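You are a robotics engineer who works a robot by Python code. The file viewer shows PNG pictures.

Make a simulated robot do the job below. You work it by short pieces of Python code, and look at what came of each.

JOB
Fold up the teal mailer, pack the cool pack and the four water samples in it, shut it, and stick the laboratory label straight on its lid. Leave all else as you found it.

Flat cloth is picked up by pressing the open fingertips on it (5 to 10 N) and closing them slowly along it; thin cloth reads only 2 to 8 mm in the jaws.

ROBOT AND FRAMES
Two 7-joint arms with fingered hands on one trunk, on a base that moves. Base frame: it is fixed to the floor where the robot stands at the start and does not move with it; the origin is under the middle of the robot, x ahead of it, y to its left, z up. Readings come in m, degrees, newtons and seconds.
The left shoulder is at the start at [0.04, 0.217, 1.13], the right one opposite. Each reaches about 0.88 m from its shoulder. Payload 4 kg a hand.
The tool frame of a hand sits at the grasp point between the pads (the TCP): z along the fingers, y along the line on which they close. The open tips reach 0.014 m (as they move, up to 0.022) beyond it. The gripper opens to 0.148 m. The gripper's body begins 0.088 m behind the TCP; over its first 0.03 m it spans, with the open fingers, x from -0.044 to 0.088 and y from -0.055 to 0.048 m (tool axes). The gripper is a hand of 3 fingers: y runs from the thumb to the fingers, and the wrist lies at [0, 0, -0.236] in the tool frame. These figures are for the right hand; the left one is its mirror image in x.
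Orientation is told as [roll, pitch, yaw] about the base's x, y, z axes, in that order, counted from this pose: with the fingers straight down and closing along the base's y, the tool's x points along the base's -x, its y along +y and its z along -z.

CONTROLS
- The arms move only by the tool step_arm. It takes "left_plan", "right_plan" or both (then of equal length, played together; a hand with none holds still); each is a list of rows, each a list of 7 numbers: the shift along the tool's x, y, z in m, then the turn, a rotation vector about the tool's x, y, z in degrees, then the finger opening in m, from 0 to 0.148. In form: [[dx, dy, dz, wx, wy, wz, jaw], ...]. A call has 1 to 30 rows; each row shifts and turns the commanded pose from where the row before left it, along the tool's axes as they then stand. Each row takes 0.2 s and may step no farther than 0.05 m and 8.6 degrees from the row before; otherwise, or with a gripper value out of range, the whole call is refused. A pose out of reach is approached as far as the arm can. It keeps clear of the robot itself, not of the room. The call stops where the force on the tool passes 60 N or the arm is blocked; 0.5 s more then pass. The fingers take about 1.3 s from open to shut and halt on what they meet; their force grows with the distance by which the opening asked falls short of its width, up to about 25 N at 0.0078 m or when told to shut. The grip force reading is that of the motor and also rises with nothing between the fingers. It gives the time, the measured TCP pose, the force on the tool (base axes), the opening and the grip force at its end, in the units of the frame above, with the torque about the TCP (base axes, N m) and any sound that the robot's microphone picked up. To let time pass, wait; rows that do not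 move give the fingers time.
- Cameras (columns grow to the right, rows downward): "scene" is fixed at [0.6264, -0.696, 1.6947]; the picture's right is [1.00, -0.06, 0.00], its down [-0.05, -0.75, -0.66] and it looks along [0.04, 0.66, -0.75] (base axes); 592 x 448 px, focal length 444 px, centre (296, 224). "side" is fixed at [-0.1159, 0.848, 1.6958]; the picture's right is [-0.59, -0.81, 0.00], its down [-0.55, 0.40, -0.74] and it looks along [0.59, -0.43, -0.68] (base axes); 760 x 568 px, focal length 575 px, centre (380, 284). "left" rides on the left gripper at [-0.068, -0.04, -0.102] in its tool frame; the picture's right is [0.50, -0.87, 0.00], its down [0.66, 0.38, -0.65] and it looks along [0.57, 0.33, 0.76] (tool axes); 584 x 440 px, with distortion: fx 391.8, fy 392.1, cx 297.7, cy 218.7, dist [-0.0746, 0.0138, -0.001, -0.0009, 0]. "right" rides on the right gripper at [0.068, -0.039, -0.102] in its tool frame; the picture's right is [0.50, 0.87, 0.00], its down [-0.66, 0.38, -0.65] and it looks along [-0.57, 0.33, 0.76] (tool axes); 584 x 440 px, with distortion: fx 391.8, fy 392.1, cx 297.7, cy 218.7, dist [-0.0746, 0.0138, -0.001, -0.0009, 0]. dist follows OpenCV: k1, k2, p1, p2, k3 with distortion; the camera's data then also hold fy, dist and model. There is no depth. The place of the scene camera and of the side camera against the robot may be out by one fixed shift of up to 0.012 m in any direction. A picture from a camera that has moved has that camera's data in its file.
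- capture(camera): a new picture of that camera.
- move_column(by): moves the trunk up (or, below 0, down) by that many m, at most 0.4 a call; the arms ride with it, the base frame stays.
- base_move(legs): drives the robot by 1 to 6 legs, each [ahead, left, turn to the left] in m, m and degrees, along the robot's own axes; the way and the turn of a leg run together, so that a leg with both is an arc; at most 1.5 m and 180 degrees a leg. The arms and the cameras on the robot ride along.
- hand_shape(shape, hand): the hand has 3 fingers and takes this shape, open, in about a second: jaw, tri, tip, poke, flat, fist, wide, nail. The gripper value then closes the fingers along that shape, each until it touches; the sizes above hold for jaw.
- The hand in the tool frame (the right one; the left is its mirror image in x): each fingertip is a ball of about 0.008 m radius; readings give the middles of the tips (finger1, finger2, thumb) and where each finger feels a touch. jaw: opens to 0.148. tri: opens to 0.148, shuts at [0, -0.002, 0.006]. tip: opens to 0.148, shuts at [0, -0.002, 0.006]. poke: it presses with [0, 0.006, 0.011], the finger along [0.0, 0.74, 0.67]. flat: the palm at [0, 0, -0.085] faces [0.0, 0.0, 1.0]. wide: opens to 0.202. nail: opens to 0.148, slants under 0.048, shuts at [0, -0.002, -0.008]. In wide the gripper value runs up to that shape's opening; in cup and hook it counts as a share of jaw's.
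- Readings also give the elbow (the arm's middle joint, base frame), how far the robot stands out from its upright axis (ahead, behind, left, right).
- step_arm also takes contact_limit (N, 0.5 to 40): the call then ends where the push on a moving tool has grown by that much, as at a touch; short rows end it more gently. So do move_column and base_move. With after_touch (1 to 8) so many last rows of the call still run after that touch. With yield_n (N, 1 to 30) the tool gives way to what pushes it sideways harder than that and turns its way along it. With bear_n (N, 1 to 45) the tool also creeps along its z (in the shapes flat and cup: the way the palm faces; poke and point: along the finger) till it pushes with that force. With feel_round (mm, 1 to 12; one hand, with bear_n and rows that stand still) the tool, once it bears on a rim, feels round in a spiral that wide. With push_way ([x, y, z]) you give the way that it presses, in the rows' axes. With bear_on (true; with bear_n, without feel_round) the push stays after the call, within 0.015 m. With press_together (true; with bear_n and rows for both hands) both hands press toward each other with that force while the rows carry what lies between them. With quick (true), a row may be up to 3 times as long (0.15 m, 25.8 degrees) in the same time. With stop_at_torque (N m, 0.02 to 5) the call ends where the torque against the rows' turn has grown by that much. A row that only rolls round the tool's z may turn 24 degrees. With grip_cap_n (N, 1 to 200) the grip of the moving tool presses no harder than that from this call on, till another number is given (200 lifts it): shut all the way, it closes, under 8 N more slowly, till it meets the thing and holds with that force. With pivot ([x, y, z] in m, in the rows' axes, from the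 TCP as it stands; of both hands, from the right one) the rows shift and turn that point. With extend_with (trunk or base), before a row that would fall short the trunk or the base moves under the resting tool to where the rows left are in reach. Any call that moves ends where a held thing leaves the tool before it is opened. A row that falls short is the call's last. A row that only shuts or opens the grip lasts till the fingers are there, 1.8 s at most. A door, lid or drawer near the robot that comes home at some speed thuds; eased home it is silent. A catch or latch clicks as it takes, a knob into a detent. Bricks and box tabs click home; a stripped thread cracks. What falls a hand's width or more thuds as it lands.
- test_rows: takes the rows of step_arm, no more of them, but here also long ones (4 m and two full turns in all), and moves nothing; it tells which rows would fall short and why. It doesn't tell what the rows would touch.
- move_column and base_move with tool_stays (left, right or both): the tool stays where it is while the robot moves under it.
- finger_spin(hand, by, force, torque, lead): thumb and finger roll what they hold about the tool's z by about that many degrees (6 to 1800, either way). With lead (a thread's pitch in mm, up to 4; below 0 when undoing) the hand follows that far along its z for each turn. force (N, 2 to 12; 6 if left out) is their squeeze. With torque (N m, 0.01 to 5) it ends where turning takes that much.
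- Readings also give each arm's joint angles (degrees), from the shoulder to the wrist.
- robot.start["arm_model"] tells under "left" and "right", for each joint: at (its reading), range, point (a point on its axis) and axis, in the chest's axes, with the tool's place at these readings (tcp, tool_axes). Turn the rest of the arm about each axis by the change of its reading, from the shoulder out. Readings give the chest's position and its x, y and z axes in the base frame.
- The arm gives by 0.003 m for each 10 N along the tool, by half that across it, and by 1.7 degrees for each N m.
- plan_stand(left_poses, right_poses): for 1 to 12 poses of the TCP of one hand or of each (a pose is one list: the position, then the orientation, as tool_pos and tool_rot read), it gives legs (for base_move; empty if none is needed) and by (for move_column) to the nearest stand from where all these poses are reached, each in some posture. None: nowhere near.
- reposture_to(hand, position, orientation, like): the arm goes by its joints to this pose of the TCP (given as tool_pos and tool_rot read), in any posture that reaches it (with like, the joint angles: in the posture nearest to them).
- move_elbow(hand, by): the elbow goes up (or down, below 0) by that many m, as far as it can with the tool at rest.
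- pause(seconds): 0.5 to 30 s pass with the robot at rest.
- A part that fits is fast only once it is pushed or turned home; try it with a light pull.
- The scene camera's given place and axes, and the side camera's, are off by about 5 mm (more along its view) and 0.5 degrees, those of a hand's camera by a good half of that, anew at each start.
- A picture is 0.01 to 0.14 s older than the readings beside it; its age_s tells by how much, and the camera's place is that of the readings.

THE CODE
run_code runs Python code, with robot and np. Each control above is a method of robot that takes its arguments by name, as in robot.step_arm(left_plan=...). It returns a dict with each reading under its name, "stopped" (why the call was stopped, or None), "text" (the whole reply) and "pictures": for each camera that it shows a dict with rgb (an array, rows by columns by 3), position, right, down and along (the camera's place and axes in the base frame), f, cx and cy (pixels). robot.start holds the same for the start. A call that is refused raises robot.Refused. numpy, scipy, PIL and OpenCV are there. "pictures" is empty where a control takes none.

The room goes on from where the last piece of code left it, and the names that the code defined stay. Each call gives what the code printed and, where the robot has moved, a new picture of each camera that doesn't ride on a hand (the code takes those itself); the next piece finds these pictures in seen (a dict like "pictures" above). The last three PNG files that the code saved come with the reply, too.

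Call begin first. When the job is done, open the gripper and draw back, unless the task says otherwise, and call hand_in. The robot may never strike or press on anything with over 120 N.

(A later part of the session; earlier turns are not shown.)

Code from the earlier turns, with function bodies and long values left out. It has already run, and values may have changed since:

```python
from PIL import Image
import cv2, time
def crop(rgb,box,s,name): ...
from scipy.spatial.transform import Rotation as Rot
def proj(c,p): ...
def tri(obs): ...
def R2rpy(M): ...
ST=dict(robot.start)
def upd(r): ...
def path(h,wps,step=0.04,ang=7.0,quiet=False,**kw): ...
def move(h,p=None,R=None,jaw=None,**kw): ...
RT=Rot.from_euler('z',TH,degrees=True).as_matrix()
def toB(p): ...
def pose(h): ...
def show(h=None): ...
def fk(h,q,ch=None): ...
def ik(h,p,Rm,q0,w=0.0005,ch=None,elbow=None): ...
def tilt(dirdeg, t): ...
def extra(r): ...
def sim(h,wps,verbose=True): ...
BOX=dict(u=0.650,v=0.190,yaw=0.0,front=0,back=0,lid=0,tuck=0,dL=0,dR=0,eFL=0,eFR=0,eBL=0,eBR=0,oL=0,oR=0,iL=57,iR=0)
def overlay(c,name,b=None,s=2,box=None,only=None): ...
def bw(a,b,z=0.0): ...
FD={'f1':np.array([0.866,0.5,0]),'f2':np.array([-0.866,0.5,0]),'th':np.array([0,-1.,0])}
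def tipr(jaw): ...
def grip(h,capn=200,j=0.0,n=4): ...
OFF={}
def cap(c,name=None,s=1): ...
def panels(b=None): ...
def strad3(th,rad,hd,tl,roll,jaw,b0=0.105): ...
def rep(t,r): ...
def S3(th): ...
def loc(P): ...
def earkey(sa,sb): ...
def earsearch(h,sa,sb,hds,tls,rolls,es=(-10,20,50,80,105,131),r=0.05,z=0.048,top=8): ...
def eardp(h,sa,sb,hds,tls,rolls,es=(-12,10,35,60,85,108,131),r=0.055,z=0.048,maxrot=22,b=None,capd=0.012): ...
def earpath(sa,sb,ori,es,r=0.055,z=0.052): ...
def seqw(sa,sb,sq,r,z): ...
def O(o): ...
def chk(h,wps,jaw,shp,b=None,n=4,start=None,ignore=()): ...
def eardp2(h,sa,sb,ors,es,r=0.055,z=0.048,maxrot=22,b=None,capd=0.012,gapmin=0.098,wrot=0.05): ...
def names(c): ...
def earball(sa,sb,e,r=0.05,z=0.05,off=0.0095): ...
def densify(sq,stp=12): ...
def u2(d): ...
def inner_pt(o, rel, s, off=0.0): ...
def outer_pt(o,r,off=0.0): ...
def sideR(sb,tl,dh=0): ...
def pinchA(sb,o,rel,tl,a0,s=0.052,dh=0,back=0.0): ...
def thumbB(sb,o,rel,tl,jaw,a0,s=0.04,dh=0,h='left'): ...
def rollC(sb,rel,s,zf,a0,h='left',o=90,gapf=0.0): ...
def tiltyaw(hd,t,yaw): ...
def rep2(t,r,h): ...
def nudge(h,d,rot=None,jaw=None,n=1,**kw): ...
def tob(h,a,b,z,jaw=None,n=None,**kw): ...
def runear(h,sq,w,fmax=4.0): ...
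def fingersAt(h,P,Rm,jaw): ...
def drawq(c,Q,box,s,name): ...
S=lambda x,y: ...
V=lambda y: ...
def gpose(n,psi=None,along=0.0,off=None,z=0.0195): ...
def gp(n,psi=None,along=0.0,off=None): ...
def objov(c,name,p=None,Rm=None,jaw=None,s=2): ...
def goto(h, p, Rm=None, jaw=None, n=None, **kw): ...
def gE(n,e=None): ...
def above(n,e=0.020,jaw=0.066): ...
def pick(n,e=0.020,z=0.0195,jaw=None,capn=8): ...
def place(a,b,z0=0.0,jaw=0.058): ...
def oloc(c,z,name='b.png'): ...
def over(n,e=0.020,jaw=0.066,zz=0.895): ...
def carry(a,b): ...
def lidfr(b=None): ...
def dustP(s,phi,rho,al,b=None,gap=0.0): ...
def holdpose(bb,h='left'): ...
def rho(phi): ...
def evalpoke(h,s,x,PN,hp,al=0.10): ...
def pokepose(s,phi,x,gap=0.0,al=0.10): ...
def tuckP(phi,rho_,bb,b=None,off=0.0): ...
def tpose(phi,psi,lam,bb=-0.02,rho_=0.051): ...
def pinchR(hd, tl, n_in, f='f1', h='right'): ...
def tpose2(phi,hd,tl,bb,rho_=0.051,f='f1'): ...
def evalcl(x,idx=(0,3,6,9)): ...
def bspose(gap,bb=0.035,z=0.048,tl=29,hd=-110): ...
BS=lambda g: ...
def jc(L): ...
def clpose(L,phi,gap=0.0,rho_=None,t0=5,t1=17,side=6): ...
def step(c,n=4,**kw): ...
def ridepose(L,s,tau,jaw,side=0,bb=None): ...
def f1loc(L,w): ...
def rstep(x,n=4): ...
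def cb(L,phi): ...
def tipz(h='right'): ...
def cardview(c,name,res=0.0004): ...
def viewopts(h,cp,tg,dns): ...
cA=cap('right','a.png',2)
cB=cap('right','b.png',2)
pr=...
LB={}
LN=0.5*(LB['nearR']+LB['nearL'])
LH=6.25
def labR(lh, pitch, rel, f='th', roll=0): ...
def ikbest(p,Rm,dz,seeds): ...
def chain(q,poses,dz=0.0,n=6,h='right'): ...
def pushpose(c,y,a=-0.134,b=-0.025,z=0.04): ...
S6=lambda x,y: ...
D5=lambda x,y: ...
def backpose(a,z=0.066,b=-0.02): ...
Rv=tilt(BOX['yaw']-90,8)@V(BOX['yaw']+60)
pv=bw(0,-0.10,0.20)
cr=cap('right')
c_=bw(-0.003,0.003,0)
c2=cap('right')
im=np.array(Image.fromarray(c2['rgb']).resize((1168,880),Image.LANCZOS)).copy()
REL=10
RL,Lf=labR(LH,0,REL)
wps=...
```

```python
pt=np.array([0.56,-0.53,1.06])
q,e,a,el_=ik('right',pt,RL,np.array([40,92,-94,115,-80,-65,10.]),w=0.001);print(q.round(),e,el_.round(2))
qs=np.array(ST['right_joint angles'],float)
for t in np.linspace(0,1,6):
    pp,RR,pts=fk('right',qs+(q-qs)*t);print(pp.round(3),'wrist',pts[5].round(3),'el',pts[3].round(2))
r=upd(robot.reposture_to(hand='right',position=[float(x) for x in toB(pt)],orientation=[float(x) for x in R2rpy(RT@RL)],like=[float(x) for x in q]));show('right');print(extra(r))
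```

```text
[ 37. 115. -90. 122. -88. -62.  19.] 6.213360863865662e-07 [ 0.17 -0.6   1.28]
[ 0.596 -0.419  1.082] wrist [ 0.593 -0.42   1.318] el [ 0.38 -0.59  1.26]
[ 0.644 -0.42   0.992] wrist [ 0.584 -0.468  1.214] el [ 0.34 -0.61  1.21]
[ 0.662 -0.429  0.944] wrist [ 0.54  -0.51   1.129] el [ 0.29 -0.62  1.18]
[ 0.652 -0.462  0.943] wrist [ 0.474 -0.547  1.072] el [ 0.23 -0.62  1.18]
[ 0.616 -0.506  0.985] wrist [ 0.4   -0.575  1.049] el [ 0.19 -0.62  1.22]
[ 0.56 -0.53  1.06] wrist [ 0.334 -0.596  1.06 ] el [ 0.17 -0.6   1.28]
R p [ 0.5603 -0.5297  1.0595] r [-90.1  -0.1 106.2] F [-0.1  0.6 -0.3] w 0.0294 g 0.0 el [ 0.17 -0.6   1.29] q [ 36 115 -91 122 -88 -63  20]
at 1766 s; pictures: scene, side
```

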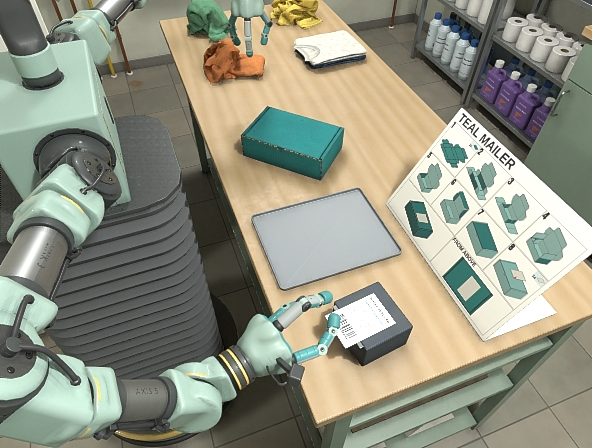

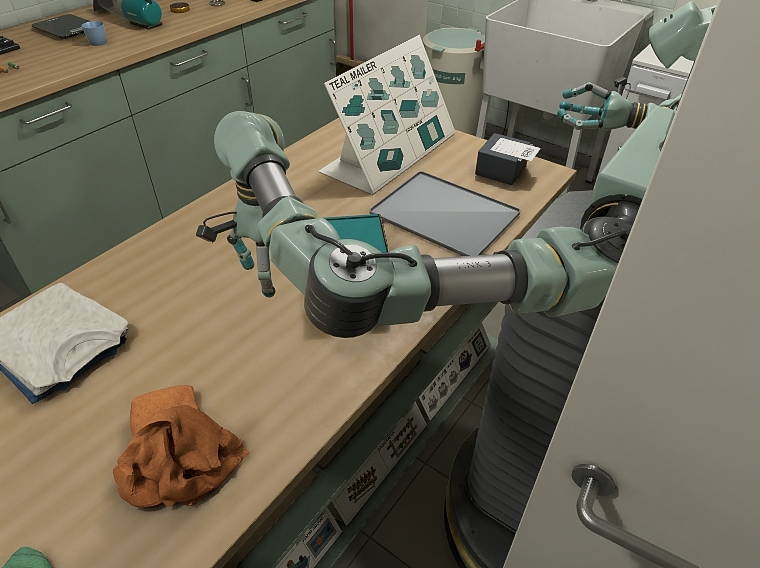

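```python
LZ=0.9156
ex=Lf[:,0];pin=np.array([LN[0],LN[1],LZ-0.003])+ex*0.004
wps=[(pin-ex*0.05+[0,0,0.05],RL,0.024),(pin-ex*0.04,RL,0.024)]
sim('right',wps+[(pin,RL)]);path('right',wps);goto('right',pin-ex*0.028,RL);show('right')
def labov(c,name,pts=None,s=2):
    im=np.array(Image.fromarray(c['rgb']).resize((int(c['rgb'].shape[1]*s),int(c['rgb'].shape[0]*s)),Image.LANCZOS)).copy()
    P=np.array([LB[k] for k in('nearR','nearL','farL','farR')]) if pts is None else pts
    for i in range(4): cv2.polylines(im,[np.round(proj(c,np.linspace(P[i],P[(i+1)%4],8))*s).astype(np.int32)],False,(255,40,40),1,cv2.LINE_AA)
    Image.fromarray(im).save(name)
cC=cap('right');labov(cC,'a.png')
```

```text
q [  34  101 -100  115  -82  -74   12] el [ 0.22 -0.62  1.21] err 0.000
   q [  32   92 -102  108  -80  -78   12] el [ 0.24 -0.62  1.17] err 0.000
   q [ 35  90 -98 106 -80 -71  10] el [ 0.26 -0.62  1.16] err 0.000
  worst 0.000 doorgap 9.000 | every row is in reach
R p [ 0.5678 -0.5168  0.9131] r [-89.9   0.2 106.3] F [-0.2 -0.3 -0.5] w 0.0252 g 0.0 el [ 0.24 -0.62  1.18] q [  34   93 -104  108  -80  -78   12]
R p [ 0.581  -0.5119  0.9131] r [-89.9   0.2 106.3] F [0.6 0.  0.4] w 0.0252 g 0.1 el [ 0.25 -0.62  1.17] q [  35   92 -102  108  -80  -76   11]
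at 1769 s; pictures: scene, side, a.png
```

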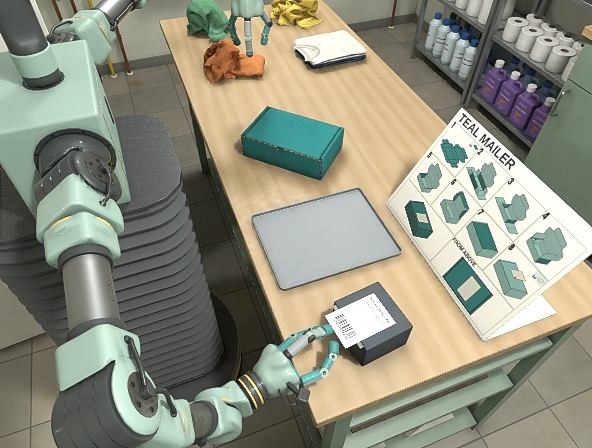

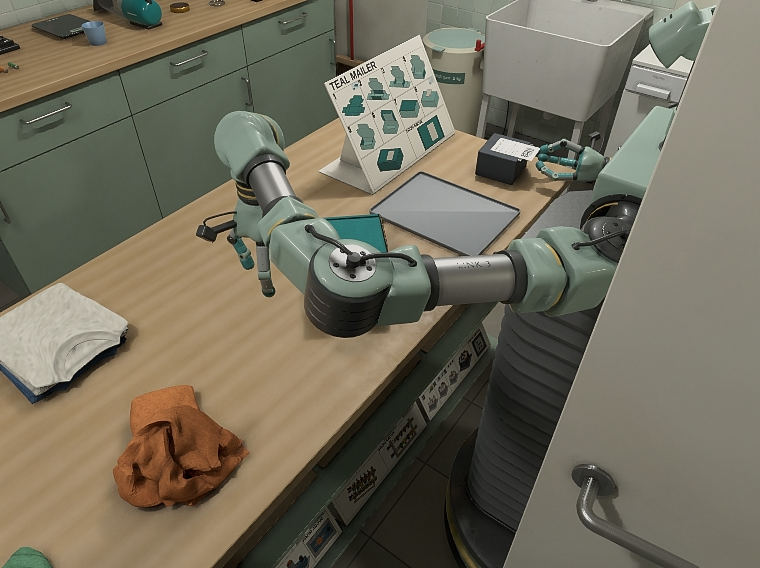

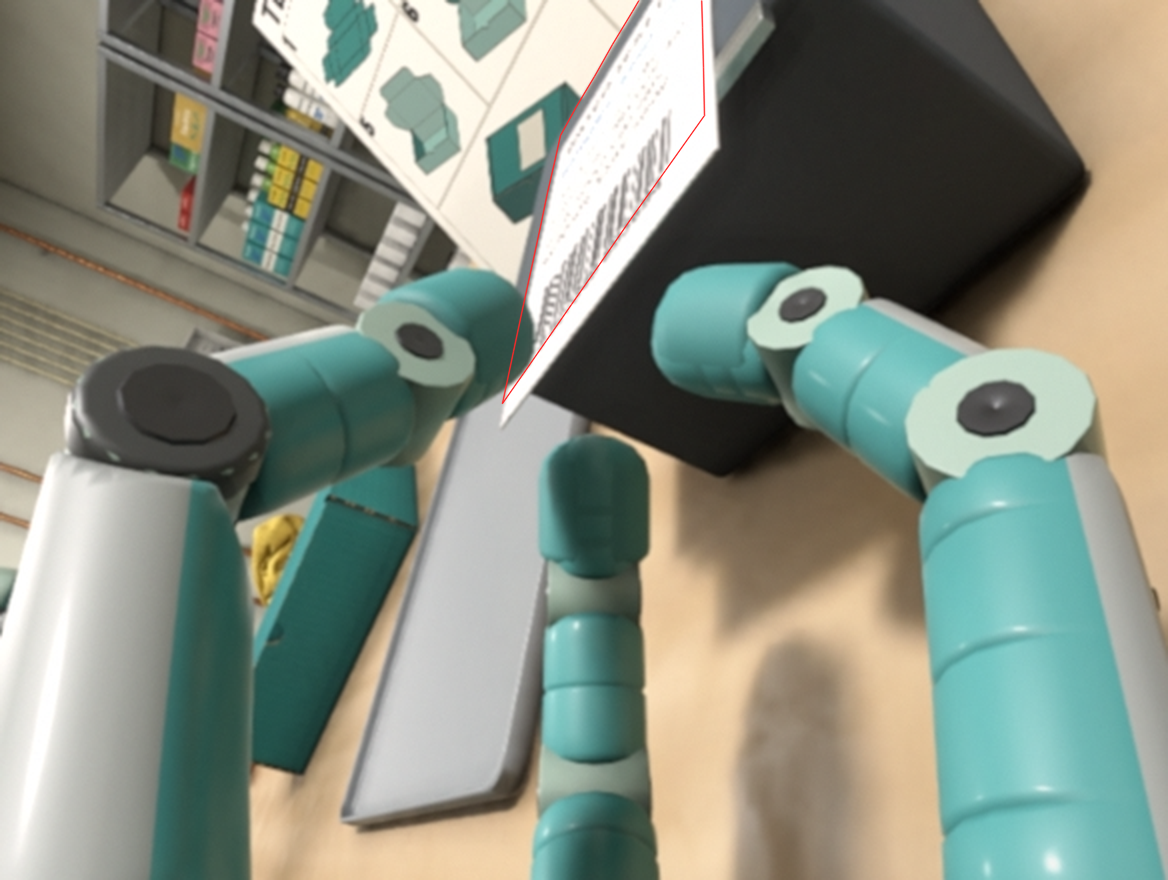

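```python
for k,px in(('nearR',(719,148)),('nearL',(501,428))):
    a,b=pr[k];print(k,LB[k].round(4),tri([(cA,a[0]/2,a[1]/2),(cB,b[0]/2,b[1]/2),(cC,px[0]/2,px[1]/2)]),tri([(cA,a[0]/2,a[1]/2),(cC,px[0]/2,px[1]/2)]),tri([(cB,b[0]/2,b[1]/2),(cC,px[0]/2,px[1]/2)]))
p,Rm=pose('right')
print([proj(cC,p+Rm@np.array(t))[0]*2 for t in ST['right_fingertips']],OFF)
goto('right',pin-ex*0.028+[0,0,0.03],RL);cD=cap('right');labov(cD,'a.png')
```

```text
nearR [ 0.6081 -0.5488  0.9166] (array([ 0.6069, -0.5489,  0.9137]), [0.0009, 0.0022, 0.0028]) (array([ 0.6056, -0.5487,  0.9126]), [0.0016, 0.0016]) (array([ 0.6071, -0.5483,  0.9136]), [0.0025, 0.0025])
nearL [ 0.5998 -0.4727  0.915 ] (array([ 0.5981, -0.472 ,  0.9134]), [0.0011, 0.0023, 0.0032]) (array([ 0.5969, -0.4714,  0.9124]), [0.002, 0.002]) (array([ 0.5977, -0.4714,  0.9138]), [0.0027, 0.0027])
[array([684.4861, 317.282 ]), array([585.4709, 446.0128]), array([475.1462, 316.3464])] {'scene': array([ 0.0009, -0.005 , -0.0059]), 'side': array([-0.0049, -0.0054, -0.003 ])}
at 1770 s; pictures: scene, side, a.png
```

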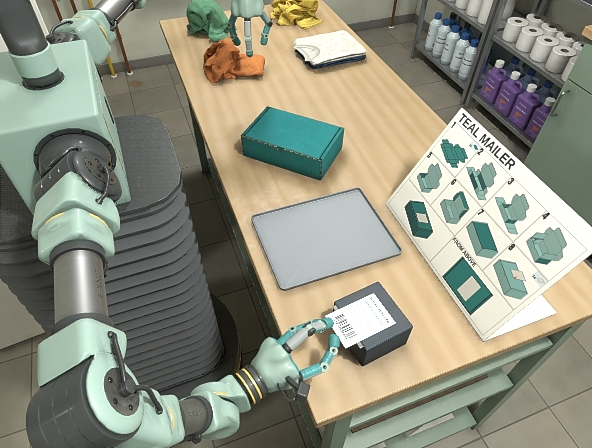

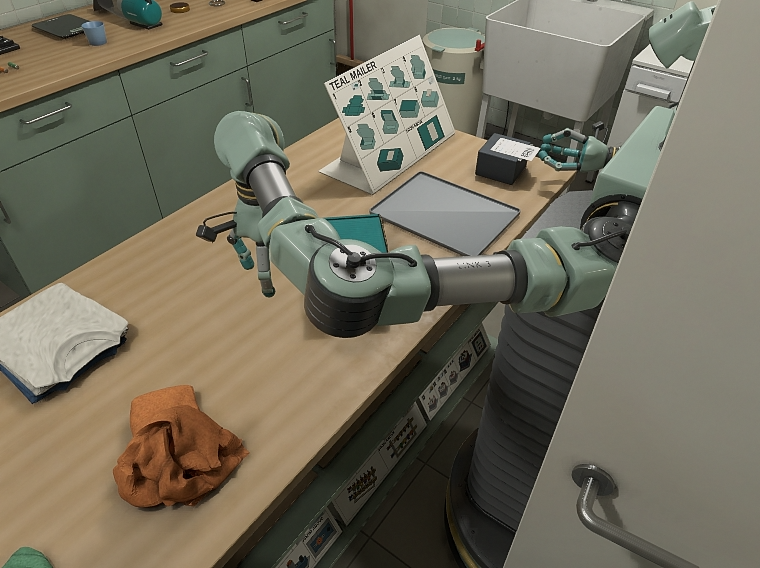

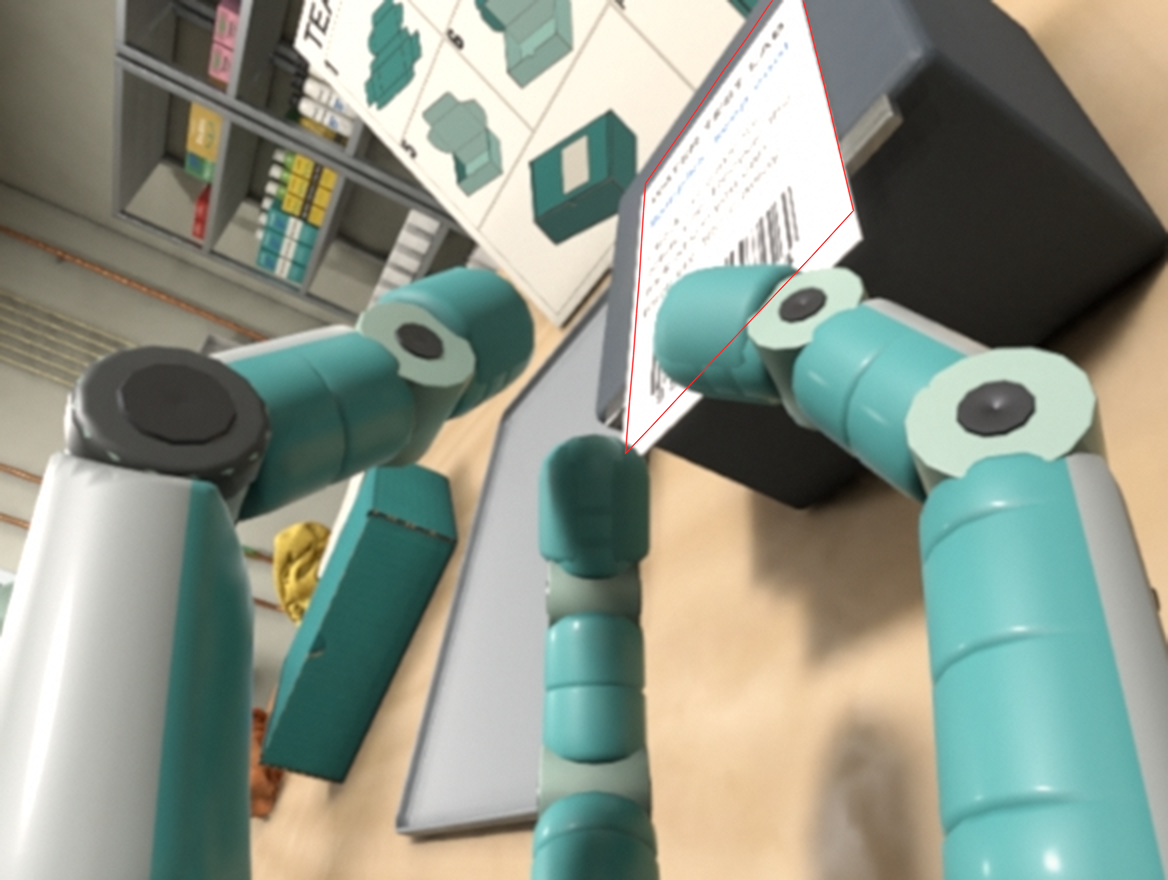

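```python
import inspect
print(LB,LN,LH,RL,Lf,pin)
show('right');show('left')
```

```text
{'nearR': array([ 0.6081, -0.5488,  0.9166]), 'nearL': array([ 0.5998, -0.4727,  0.915 ]), 'farL': array([ 0.714 , -0.4601,  0.9158]), 'farR': array([ 0.7226, -0.5364,  0.9166]), 'barR': array([ 0.6337, -0.5578,  0.9149]), 'barL': array([ 0.6226, -0.4583,  0.9144]), 'dispNR': array([ 0.6438, -0.5655,  0.9143]), 'dispNL': array([ 0.6308, -0.4484,  0.914 ]), 'dispFR': array([ 0.7507, -0.5535,  0.9149])} [ 0.6039 -0.5108  0.9158] 6.25 [[ 0.2798  0.      0.96  ]
 [-0.96    0.      0.2798]
 [ 0.     -1.      0.    ]] [[ 0.9941 -0.1089  0.    ]
 [ 0.1089  0.9941  0.    ]
 [ 0.      0.      1.    ]] [ 0.6079 -0.5103  0.9126]
R p [ 0.5792 -0.514   0.9423] r [-90.1  -0.4 106.2] F [0.2 0.7 0.7] w 0.0252 g 0.0 el [ 0.23 -0.62  1.19] q [  36   96 -100  112  -82  -73   12]
L p [0.7171 0.3597 1.0589] r [ -0.1   0.3 100.3] F [-0.4  0.4  0. ] w 0.0698 g 0.2 el [0.46 0.46 1.24] q [ 103   57  -89   85 -129  127   -6]
at 1770 s; pictures: none, as the robot has not moved
```

```python
print(FD, tipr(0.024), OFF)
c=cap('right');labov(c,'a.png')
s=cap('scene','b.png',2);s2=cap('side','c.png',1.5)
```

```text
{'f1': array([0.866, 0.5  , 0.   ]), 'f2': array([-0.866,  0.5  ,  0.   ]), 'th': array([ 0., -1.,  0.])} 0.02 {'scene': array([ 0.0009, -0.005 , -0.0059]), 'side': array([-0.0049, -0.0054, -0.003 ])}
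at 1770 s; pictures: a.png, b.png, c.png
```

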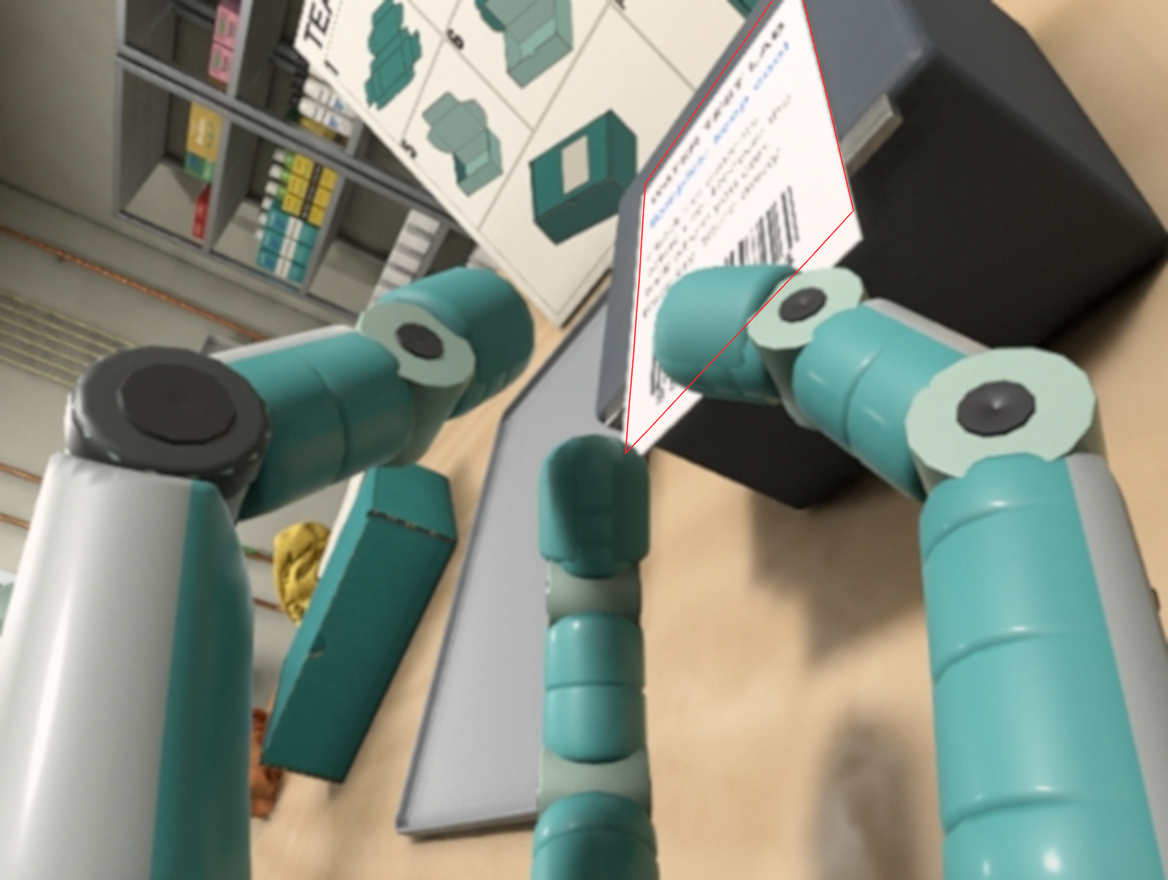

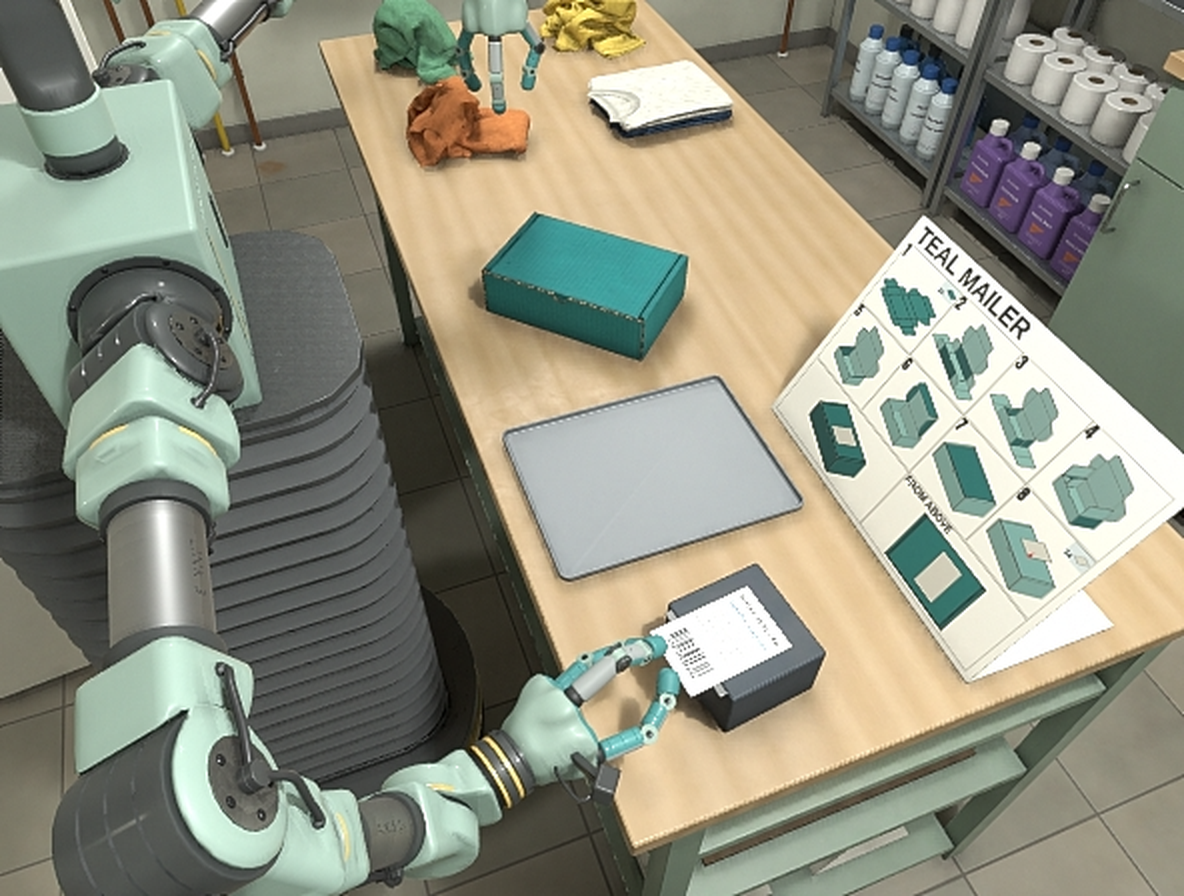

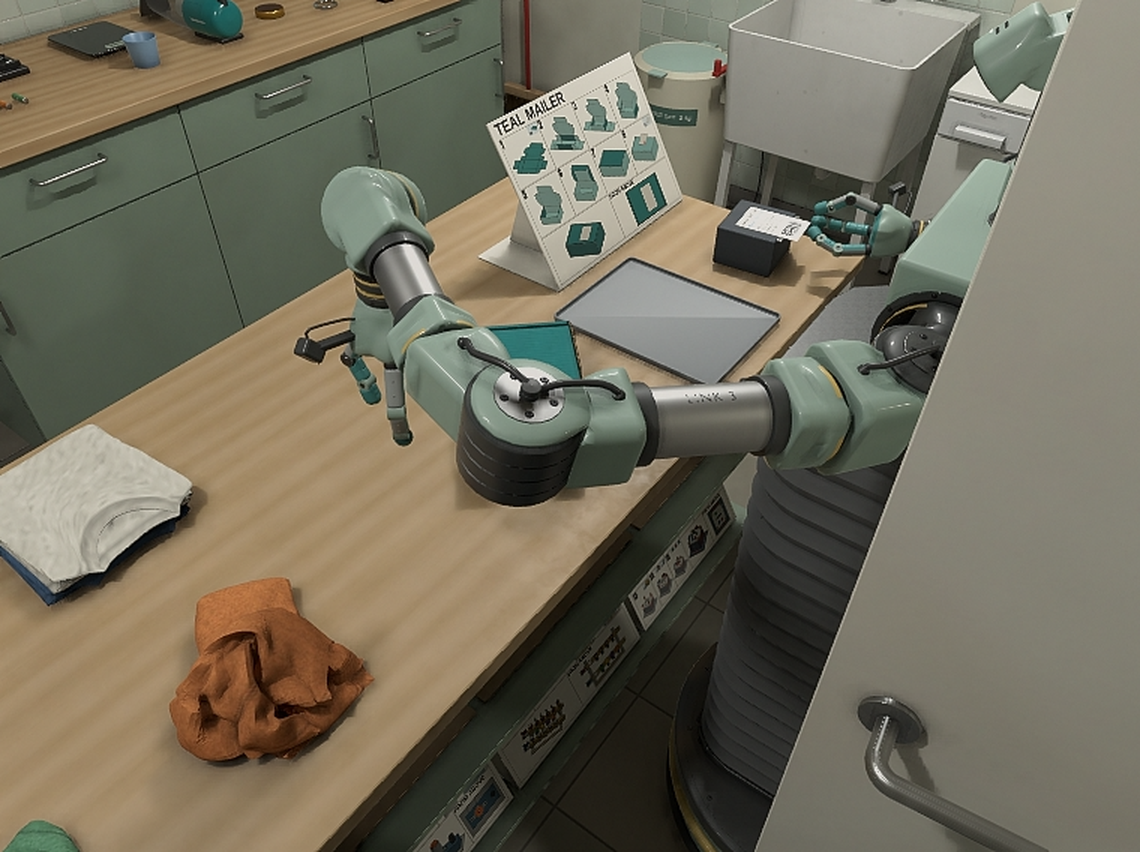

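```python
ex=Lf[:,0];NE=np.array([0.6015,-0.5101,0.9127])
pin=NE+0.004*ex-[0,0,0.003]
r=goto('right',pin-0.03*ex,RL,jaw=0.028)
r=goto('right',pin-0.03*ex,RL)
show('right')
cE=cap('right');labov(cE,'a.png')
s=cap('scene');crop(s['rgb'],(270,260,430,380),6,'b.png')
s2=cap('side');crop(s2['rgb'],(460,110,620,200),6,'c.png')
```

```text
R p [ 0.5766 -0.5134  0.9095] r [-89.9   0.  106.3] F [ 0.4 -0.2  0. ] w 0.0289 g 0.1 el [ 0.25 -0.63  1.17] q [  34   92 -102  108  -80  -78   12]
at 1773 s; pictures: scene, side, a.png, b.png, c.png
```

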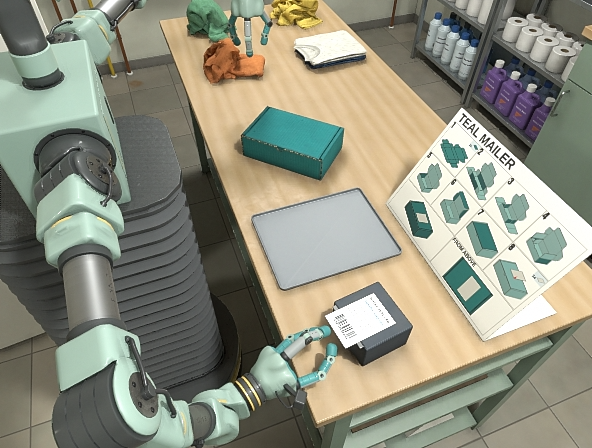

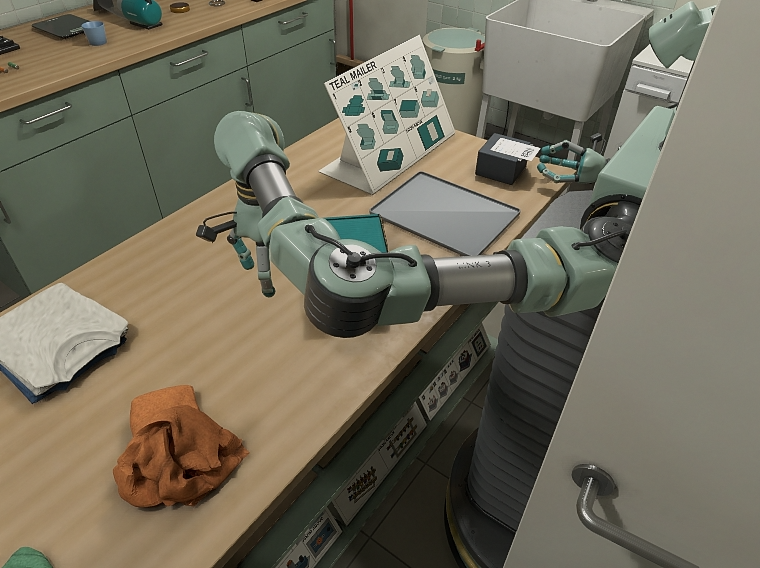

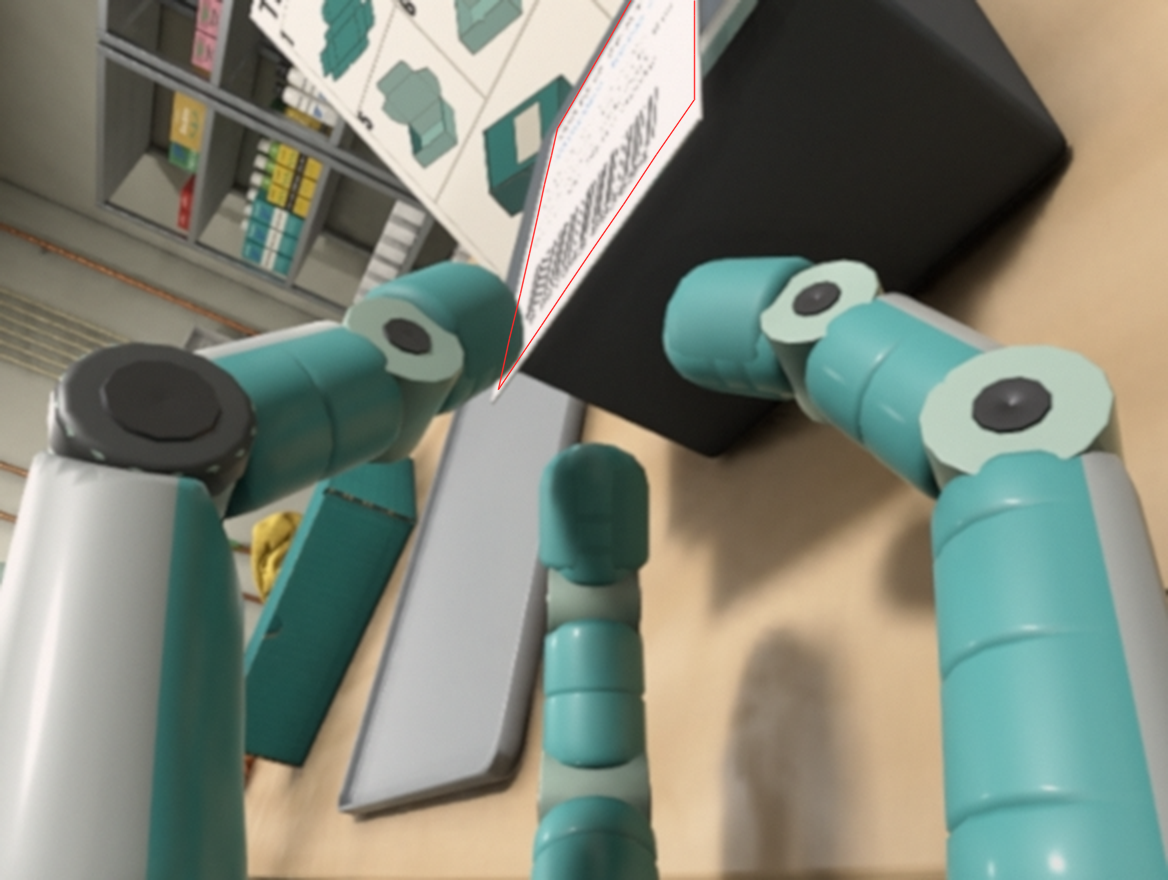

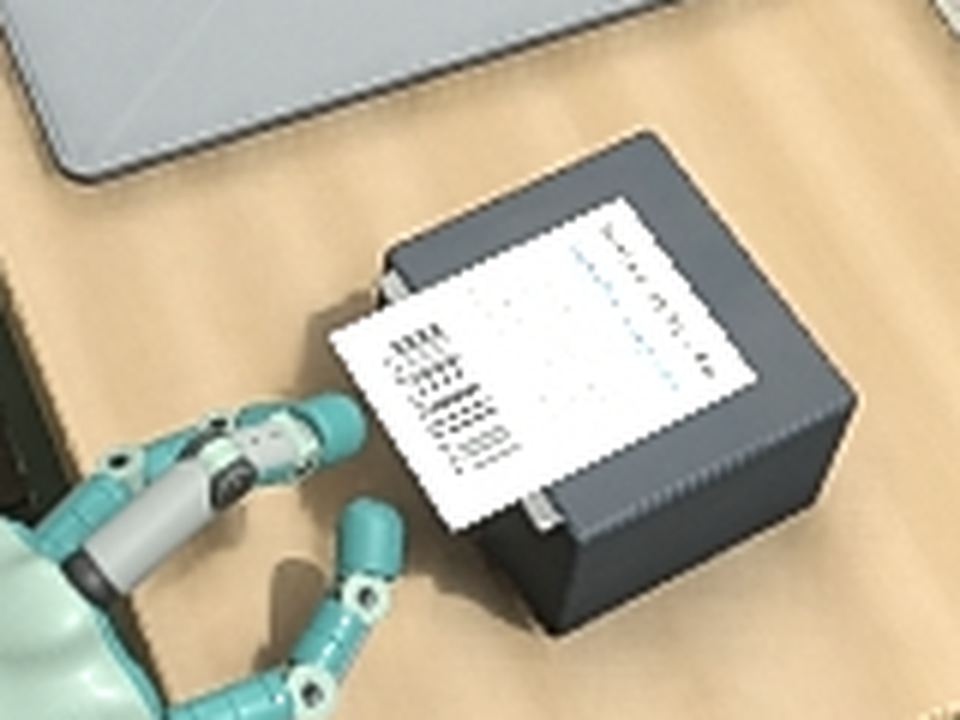

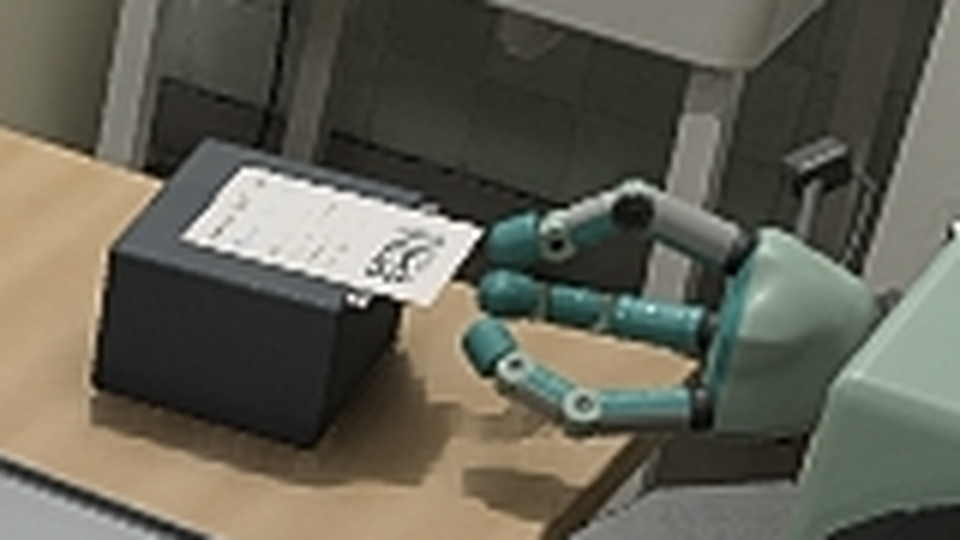

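```python
r=goto('right',pin-0.012*ex,RL,contact_limit=2.0)
show('right');cF=cap('right');labov(cF,'a.png')
r=goto('right',pin,RL,contact_limit=2.0,n=4)
show('right');cG=cap('right');labov(cG,'b.png')
print(r.get('right_touch'))
s2=cap('side');crop(s2['rgb'],(460,110,620,200),6,'c.png')
```

```text
R p [ 0.5922 -0.5114  0.911 ] r [-89.9   0.1 106.4] F [-0.   0.2 -0.4] w 0.0289 g 0.0 el [ 0.25 -0.62  1.16] q [  35   91 -100  107  -80  -74   11]
R p [ 0.6055 -0.5089  0.9086] r [-90.2  -0.3 105.9] F [-0.9  0.6  0.6] w 0.0289 g 0.0 el [ 0.25 -0.62  1.16] q [  35   90 -100  106  -79  -73   10]
None
at 1775 s; pictures: scene, side, a.png, b.png, c.png
```

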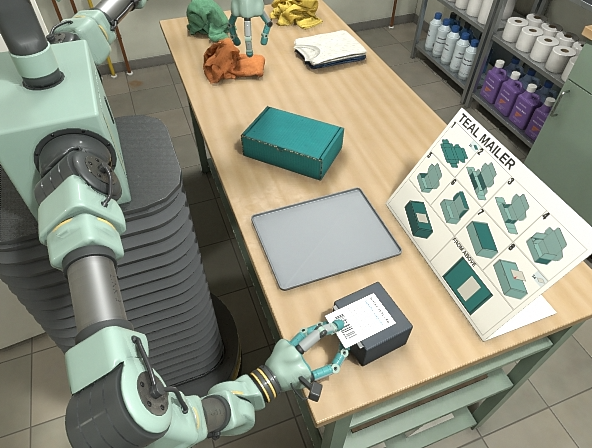

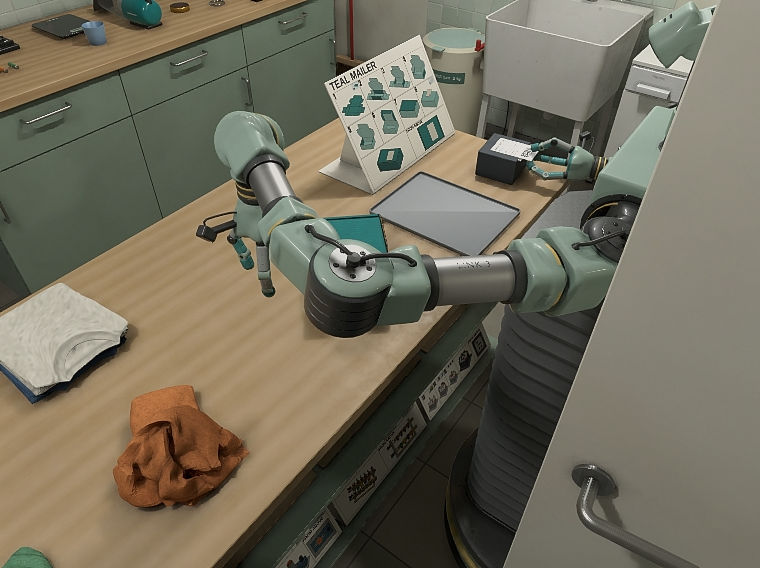

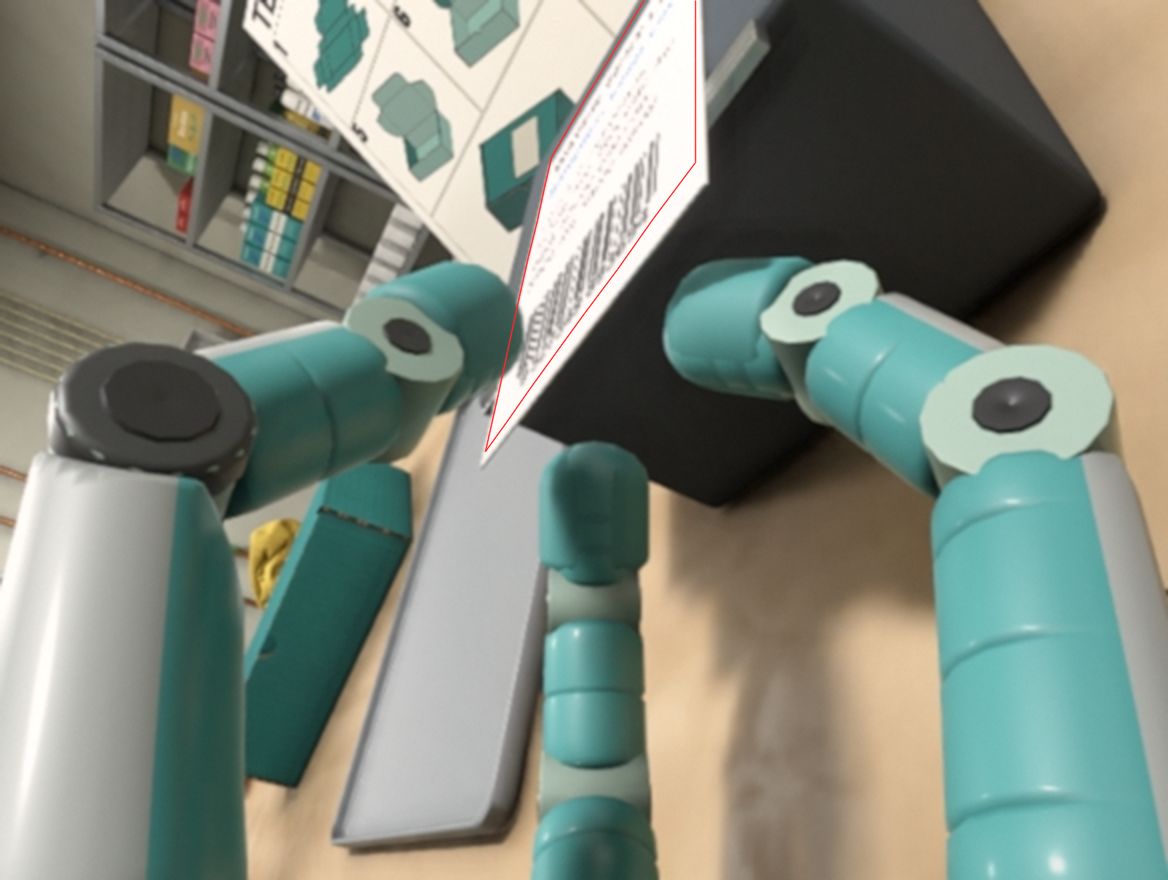

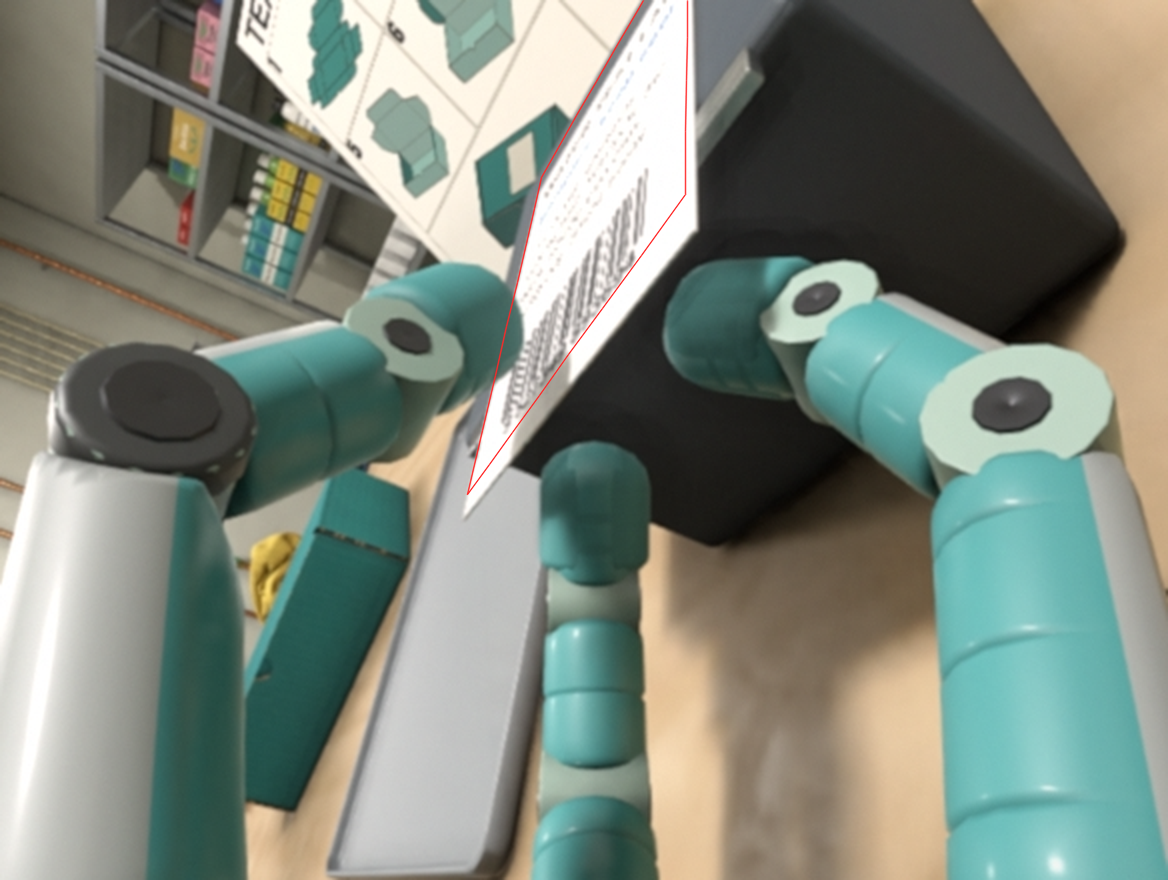

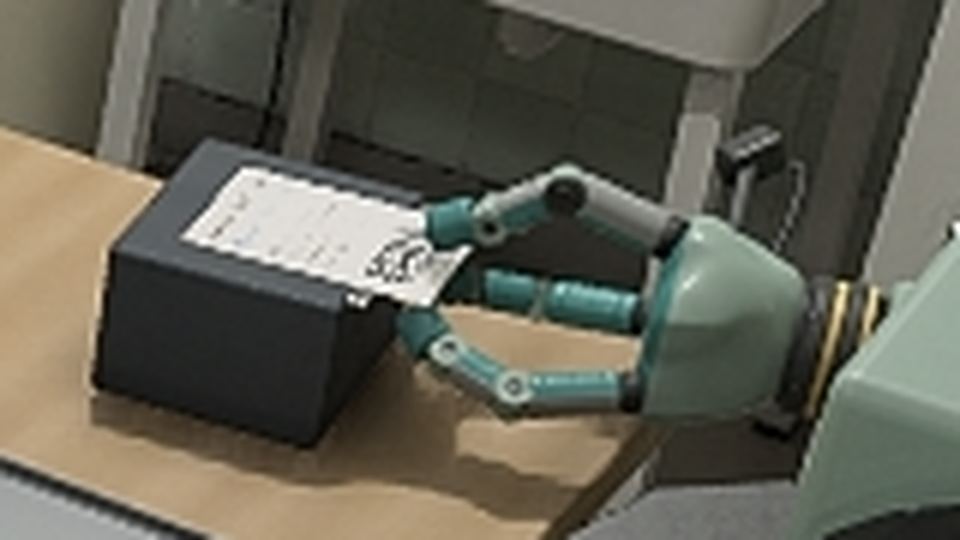

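```python
print(tri([(cG,697/2,231/2),(cF,709/2,183/2),(cE,703/2,118/2),(c,862/2,240/2)]))
print(tri([(cG,463/2,519/2),(cF,481/2,467/2),(cE,493/2,402/2)]))
r=goto('right',pin+[0,-0.0008,0.0003],RL,n=1)
show('right')
r=grip('right',15,0.012,n=4);show('right')
c1=cap('right');labov(c1,'a.png')
r=grip('right',15,0.0,n=4);show('right')
c2=cap('right');labov(c2,'b.png')
print(r['text'])
s2=cap('side');crop(s2['rgb'],(460,110,620,200),6,'c.png')
```

```text
(array([ 0.6019, -0.5498,  0.9151]), [0.0006, 0.0009, 0.0006, 0.001])
(array([ 0.5902, -0.481 ,  0.917 ]), [0.0005, 0.0005, 0.0004])
R p [ 0.6049 -0.5113  0.909 ] r [-90.3   0.3 106.4] F [ 0.2 -0.1 -0.2] w 0.0289 g 0.1 el [ 0.26 -0.62  1.16] q [ 35  90 -99 106 -80 -73  10]
  grip right 0.0138 9.7 [None, None, [0.0006, -0.0041, 0.0032]] 
R p [ 0.6048 -0.5103  0.9111] r [-90.2   0.4 106.3] F [0.2 0.2 1.8] w 0.0138 g 9.7 el [ 0.26 -0.62  1.16] q [ 35  90 -99 106 -80 -72  10]
  grip right 0.0111 14.8 [None, None, [0.0, -0.005, 0.0039]] 
R p [ 0.6043 -0.5104  0.9113] r [-90.3   0.4 106.3] F [-1.4 -0.1  3. ] w 0.0111 g 14.8 el [ 0.25 -0.62  1.16] q [ 35  90 -99 106 -80 -73  10]
clock: 1779.1
left_tool_pos: [0.5706, 0.5637, 1.059]
left_tool_rot: [-0.1, 0.3, 118.3]
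left_contact_force: [0.7, 0.0, 0.4]
left_mean force: [-0.02, 0.05, -0.03]
left_moment: [0.07, 0.02, 0.01]
left_gripper_width: 0.0698
left_gripper_force: 0.0
left_shape: jaw
left_fingertips: [[-0.0373, 0.0207, 0.0064], [0.0375, 0.0206, 0.006], [0.0002, -0.0434, 0.0057]]
left_joint angles: [102.7, 57.1, -89.1, 85.3, -129.1, 127.2, -6.0]
left_elbow: [0.2949, 0.5844, 1.2384]
right_tool_pos: [0.7325, -0.2987, 0.9113]
right_tool_rot: [-90.3, 0.4, 124.3]
right_contact_force: [-1.3, -0.5, 3.0]
right_mean force: [-0.79, -0.71, 2.96]
right_moment: [0.02, 0.0, -0.01]
right_gripper_width: 0.0111
right_gripper_force: 14.8
right_shape: jaw
right_fingertips: [[0.0064, 0.0024, 0.002], [-0.005, 0.002, 0.0027], [-0.0004, -0.0092, 0.0043]]
right_touch: [-, -, [0.0, -0.005, 0.0039]]
right_joint angles: [35.3, 90.1, -99.4, 105.8, -80.3, -72.6, 10.5]
right_elbow: [0.4343, -0.5119, 1.1604]
right joints allow a turn about the tool's z of: [160.0, -180.0]
trunk travel left (down, up): [-0.357, 0.148]
robot x, y, heading: [0.208, 0.0251, 18.0]
stands out: [0.592, 0.276, 0.572, 0.642]
chest position: [0.2094, 0.0243, 1.1846]
chest axes: [[0.9513, 0.3082, -0.0025], [-0.3082, 0.9513, 0.0003], [0.0025, 0.0005, 1.0]]
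at 1779 s; pictures: scene, side, a.png, b.png, c.png
```

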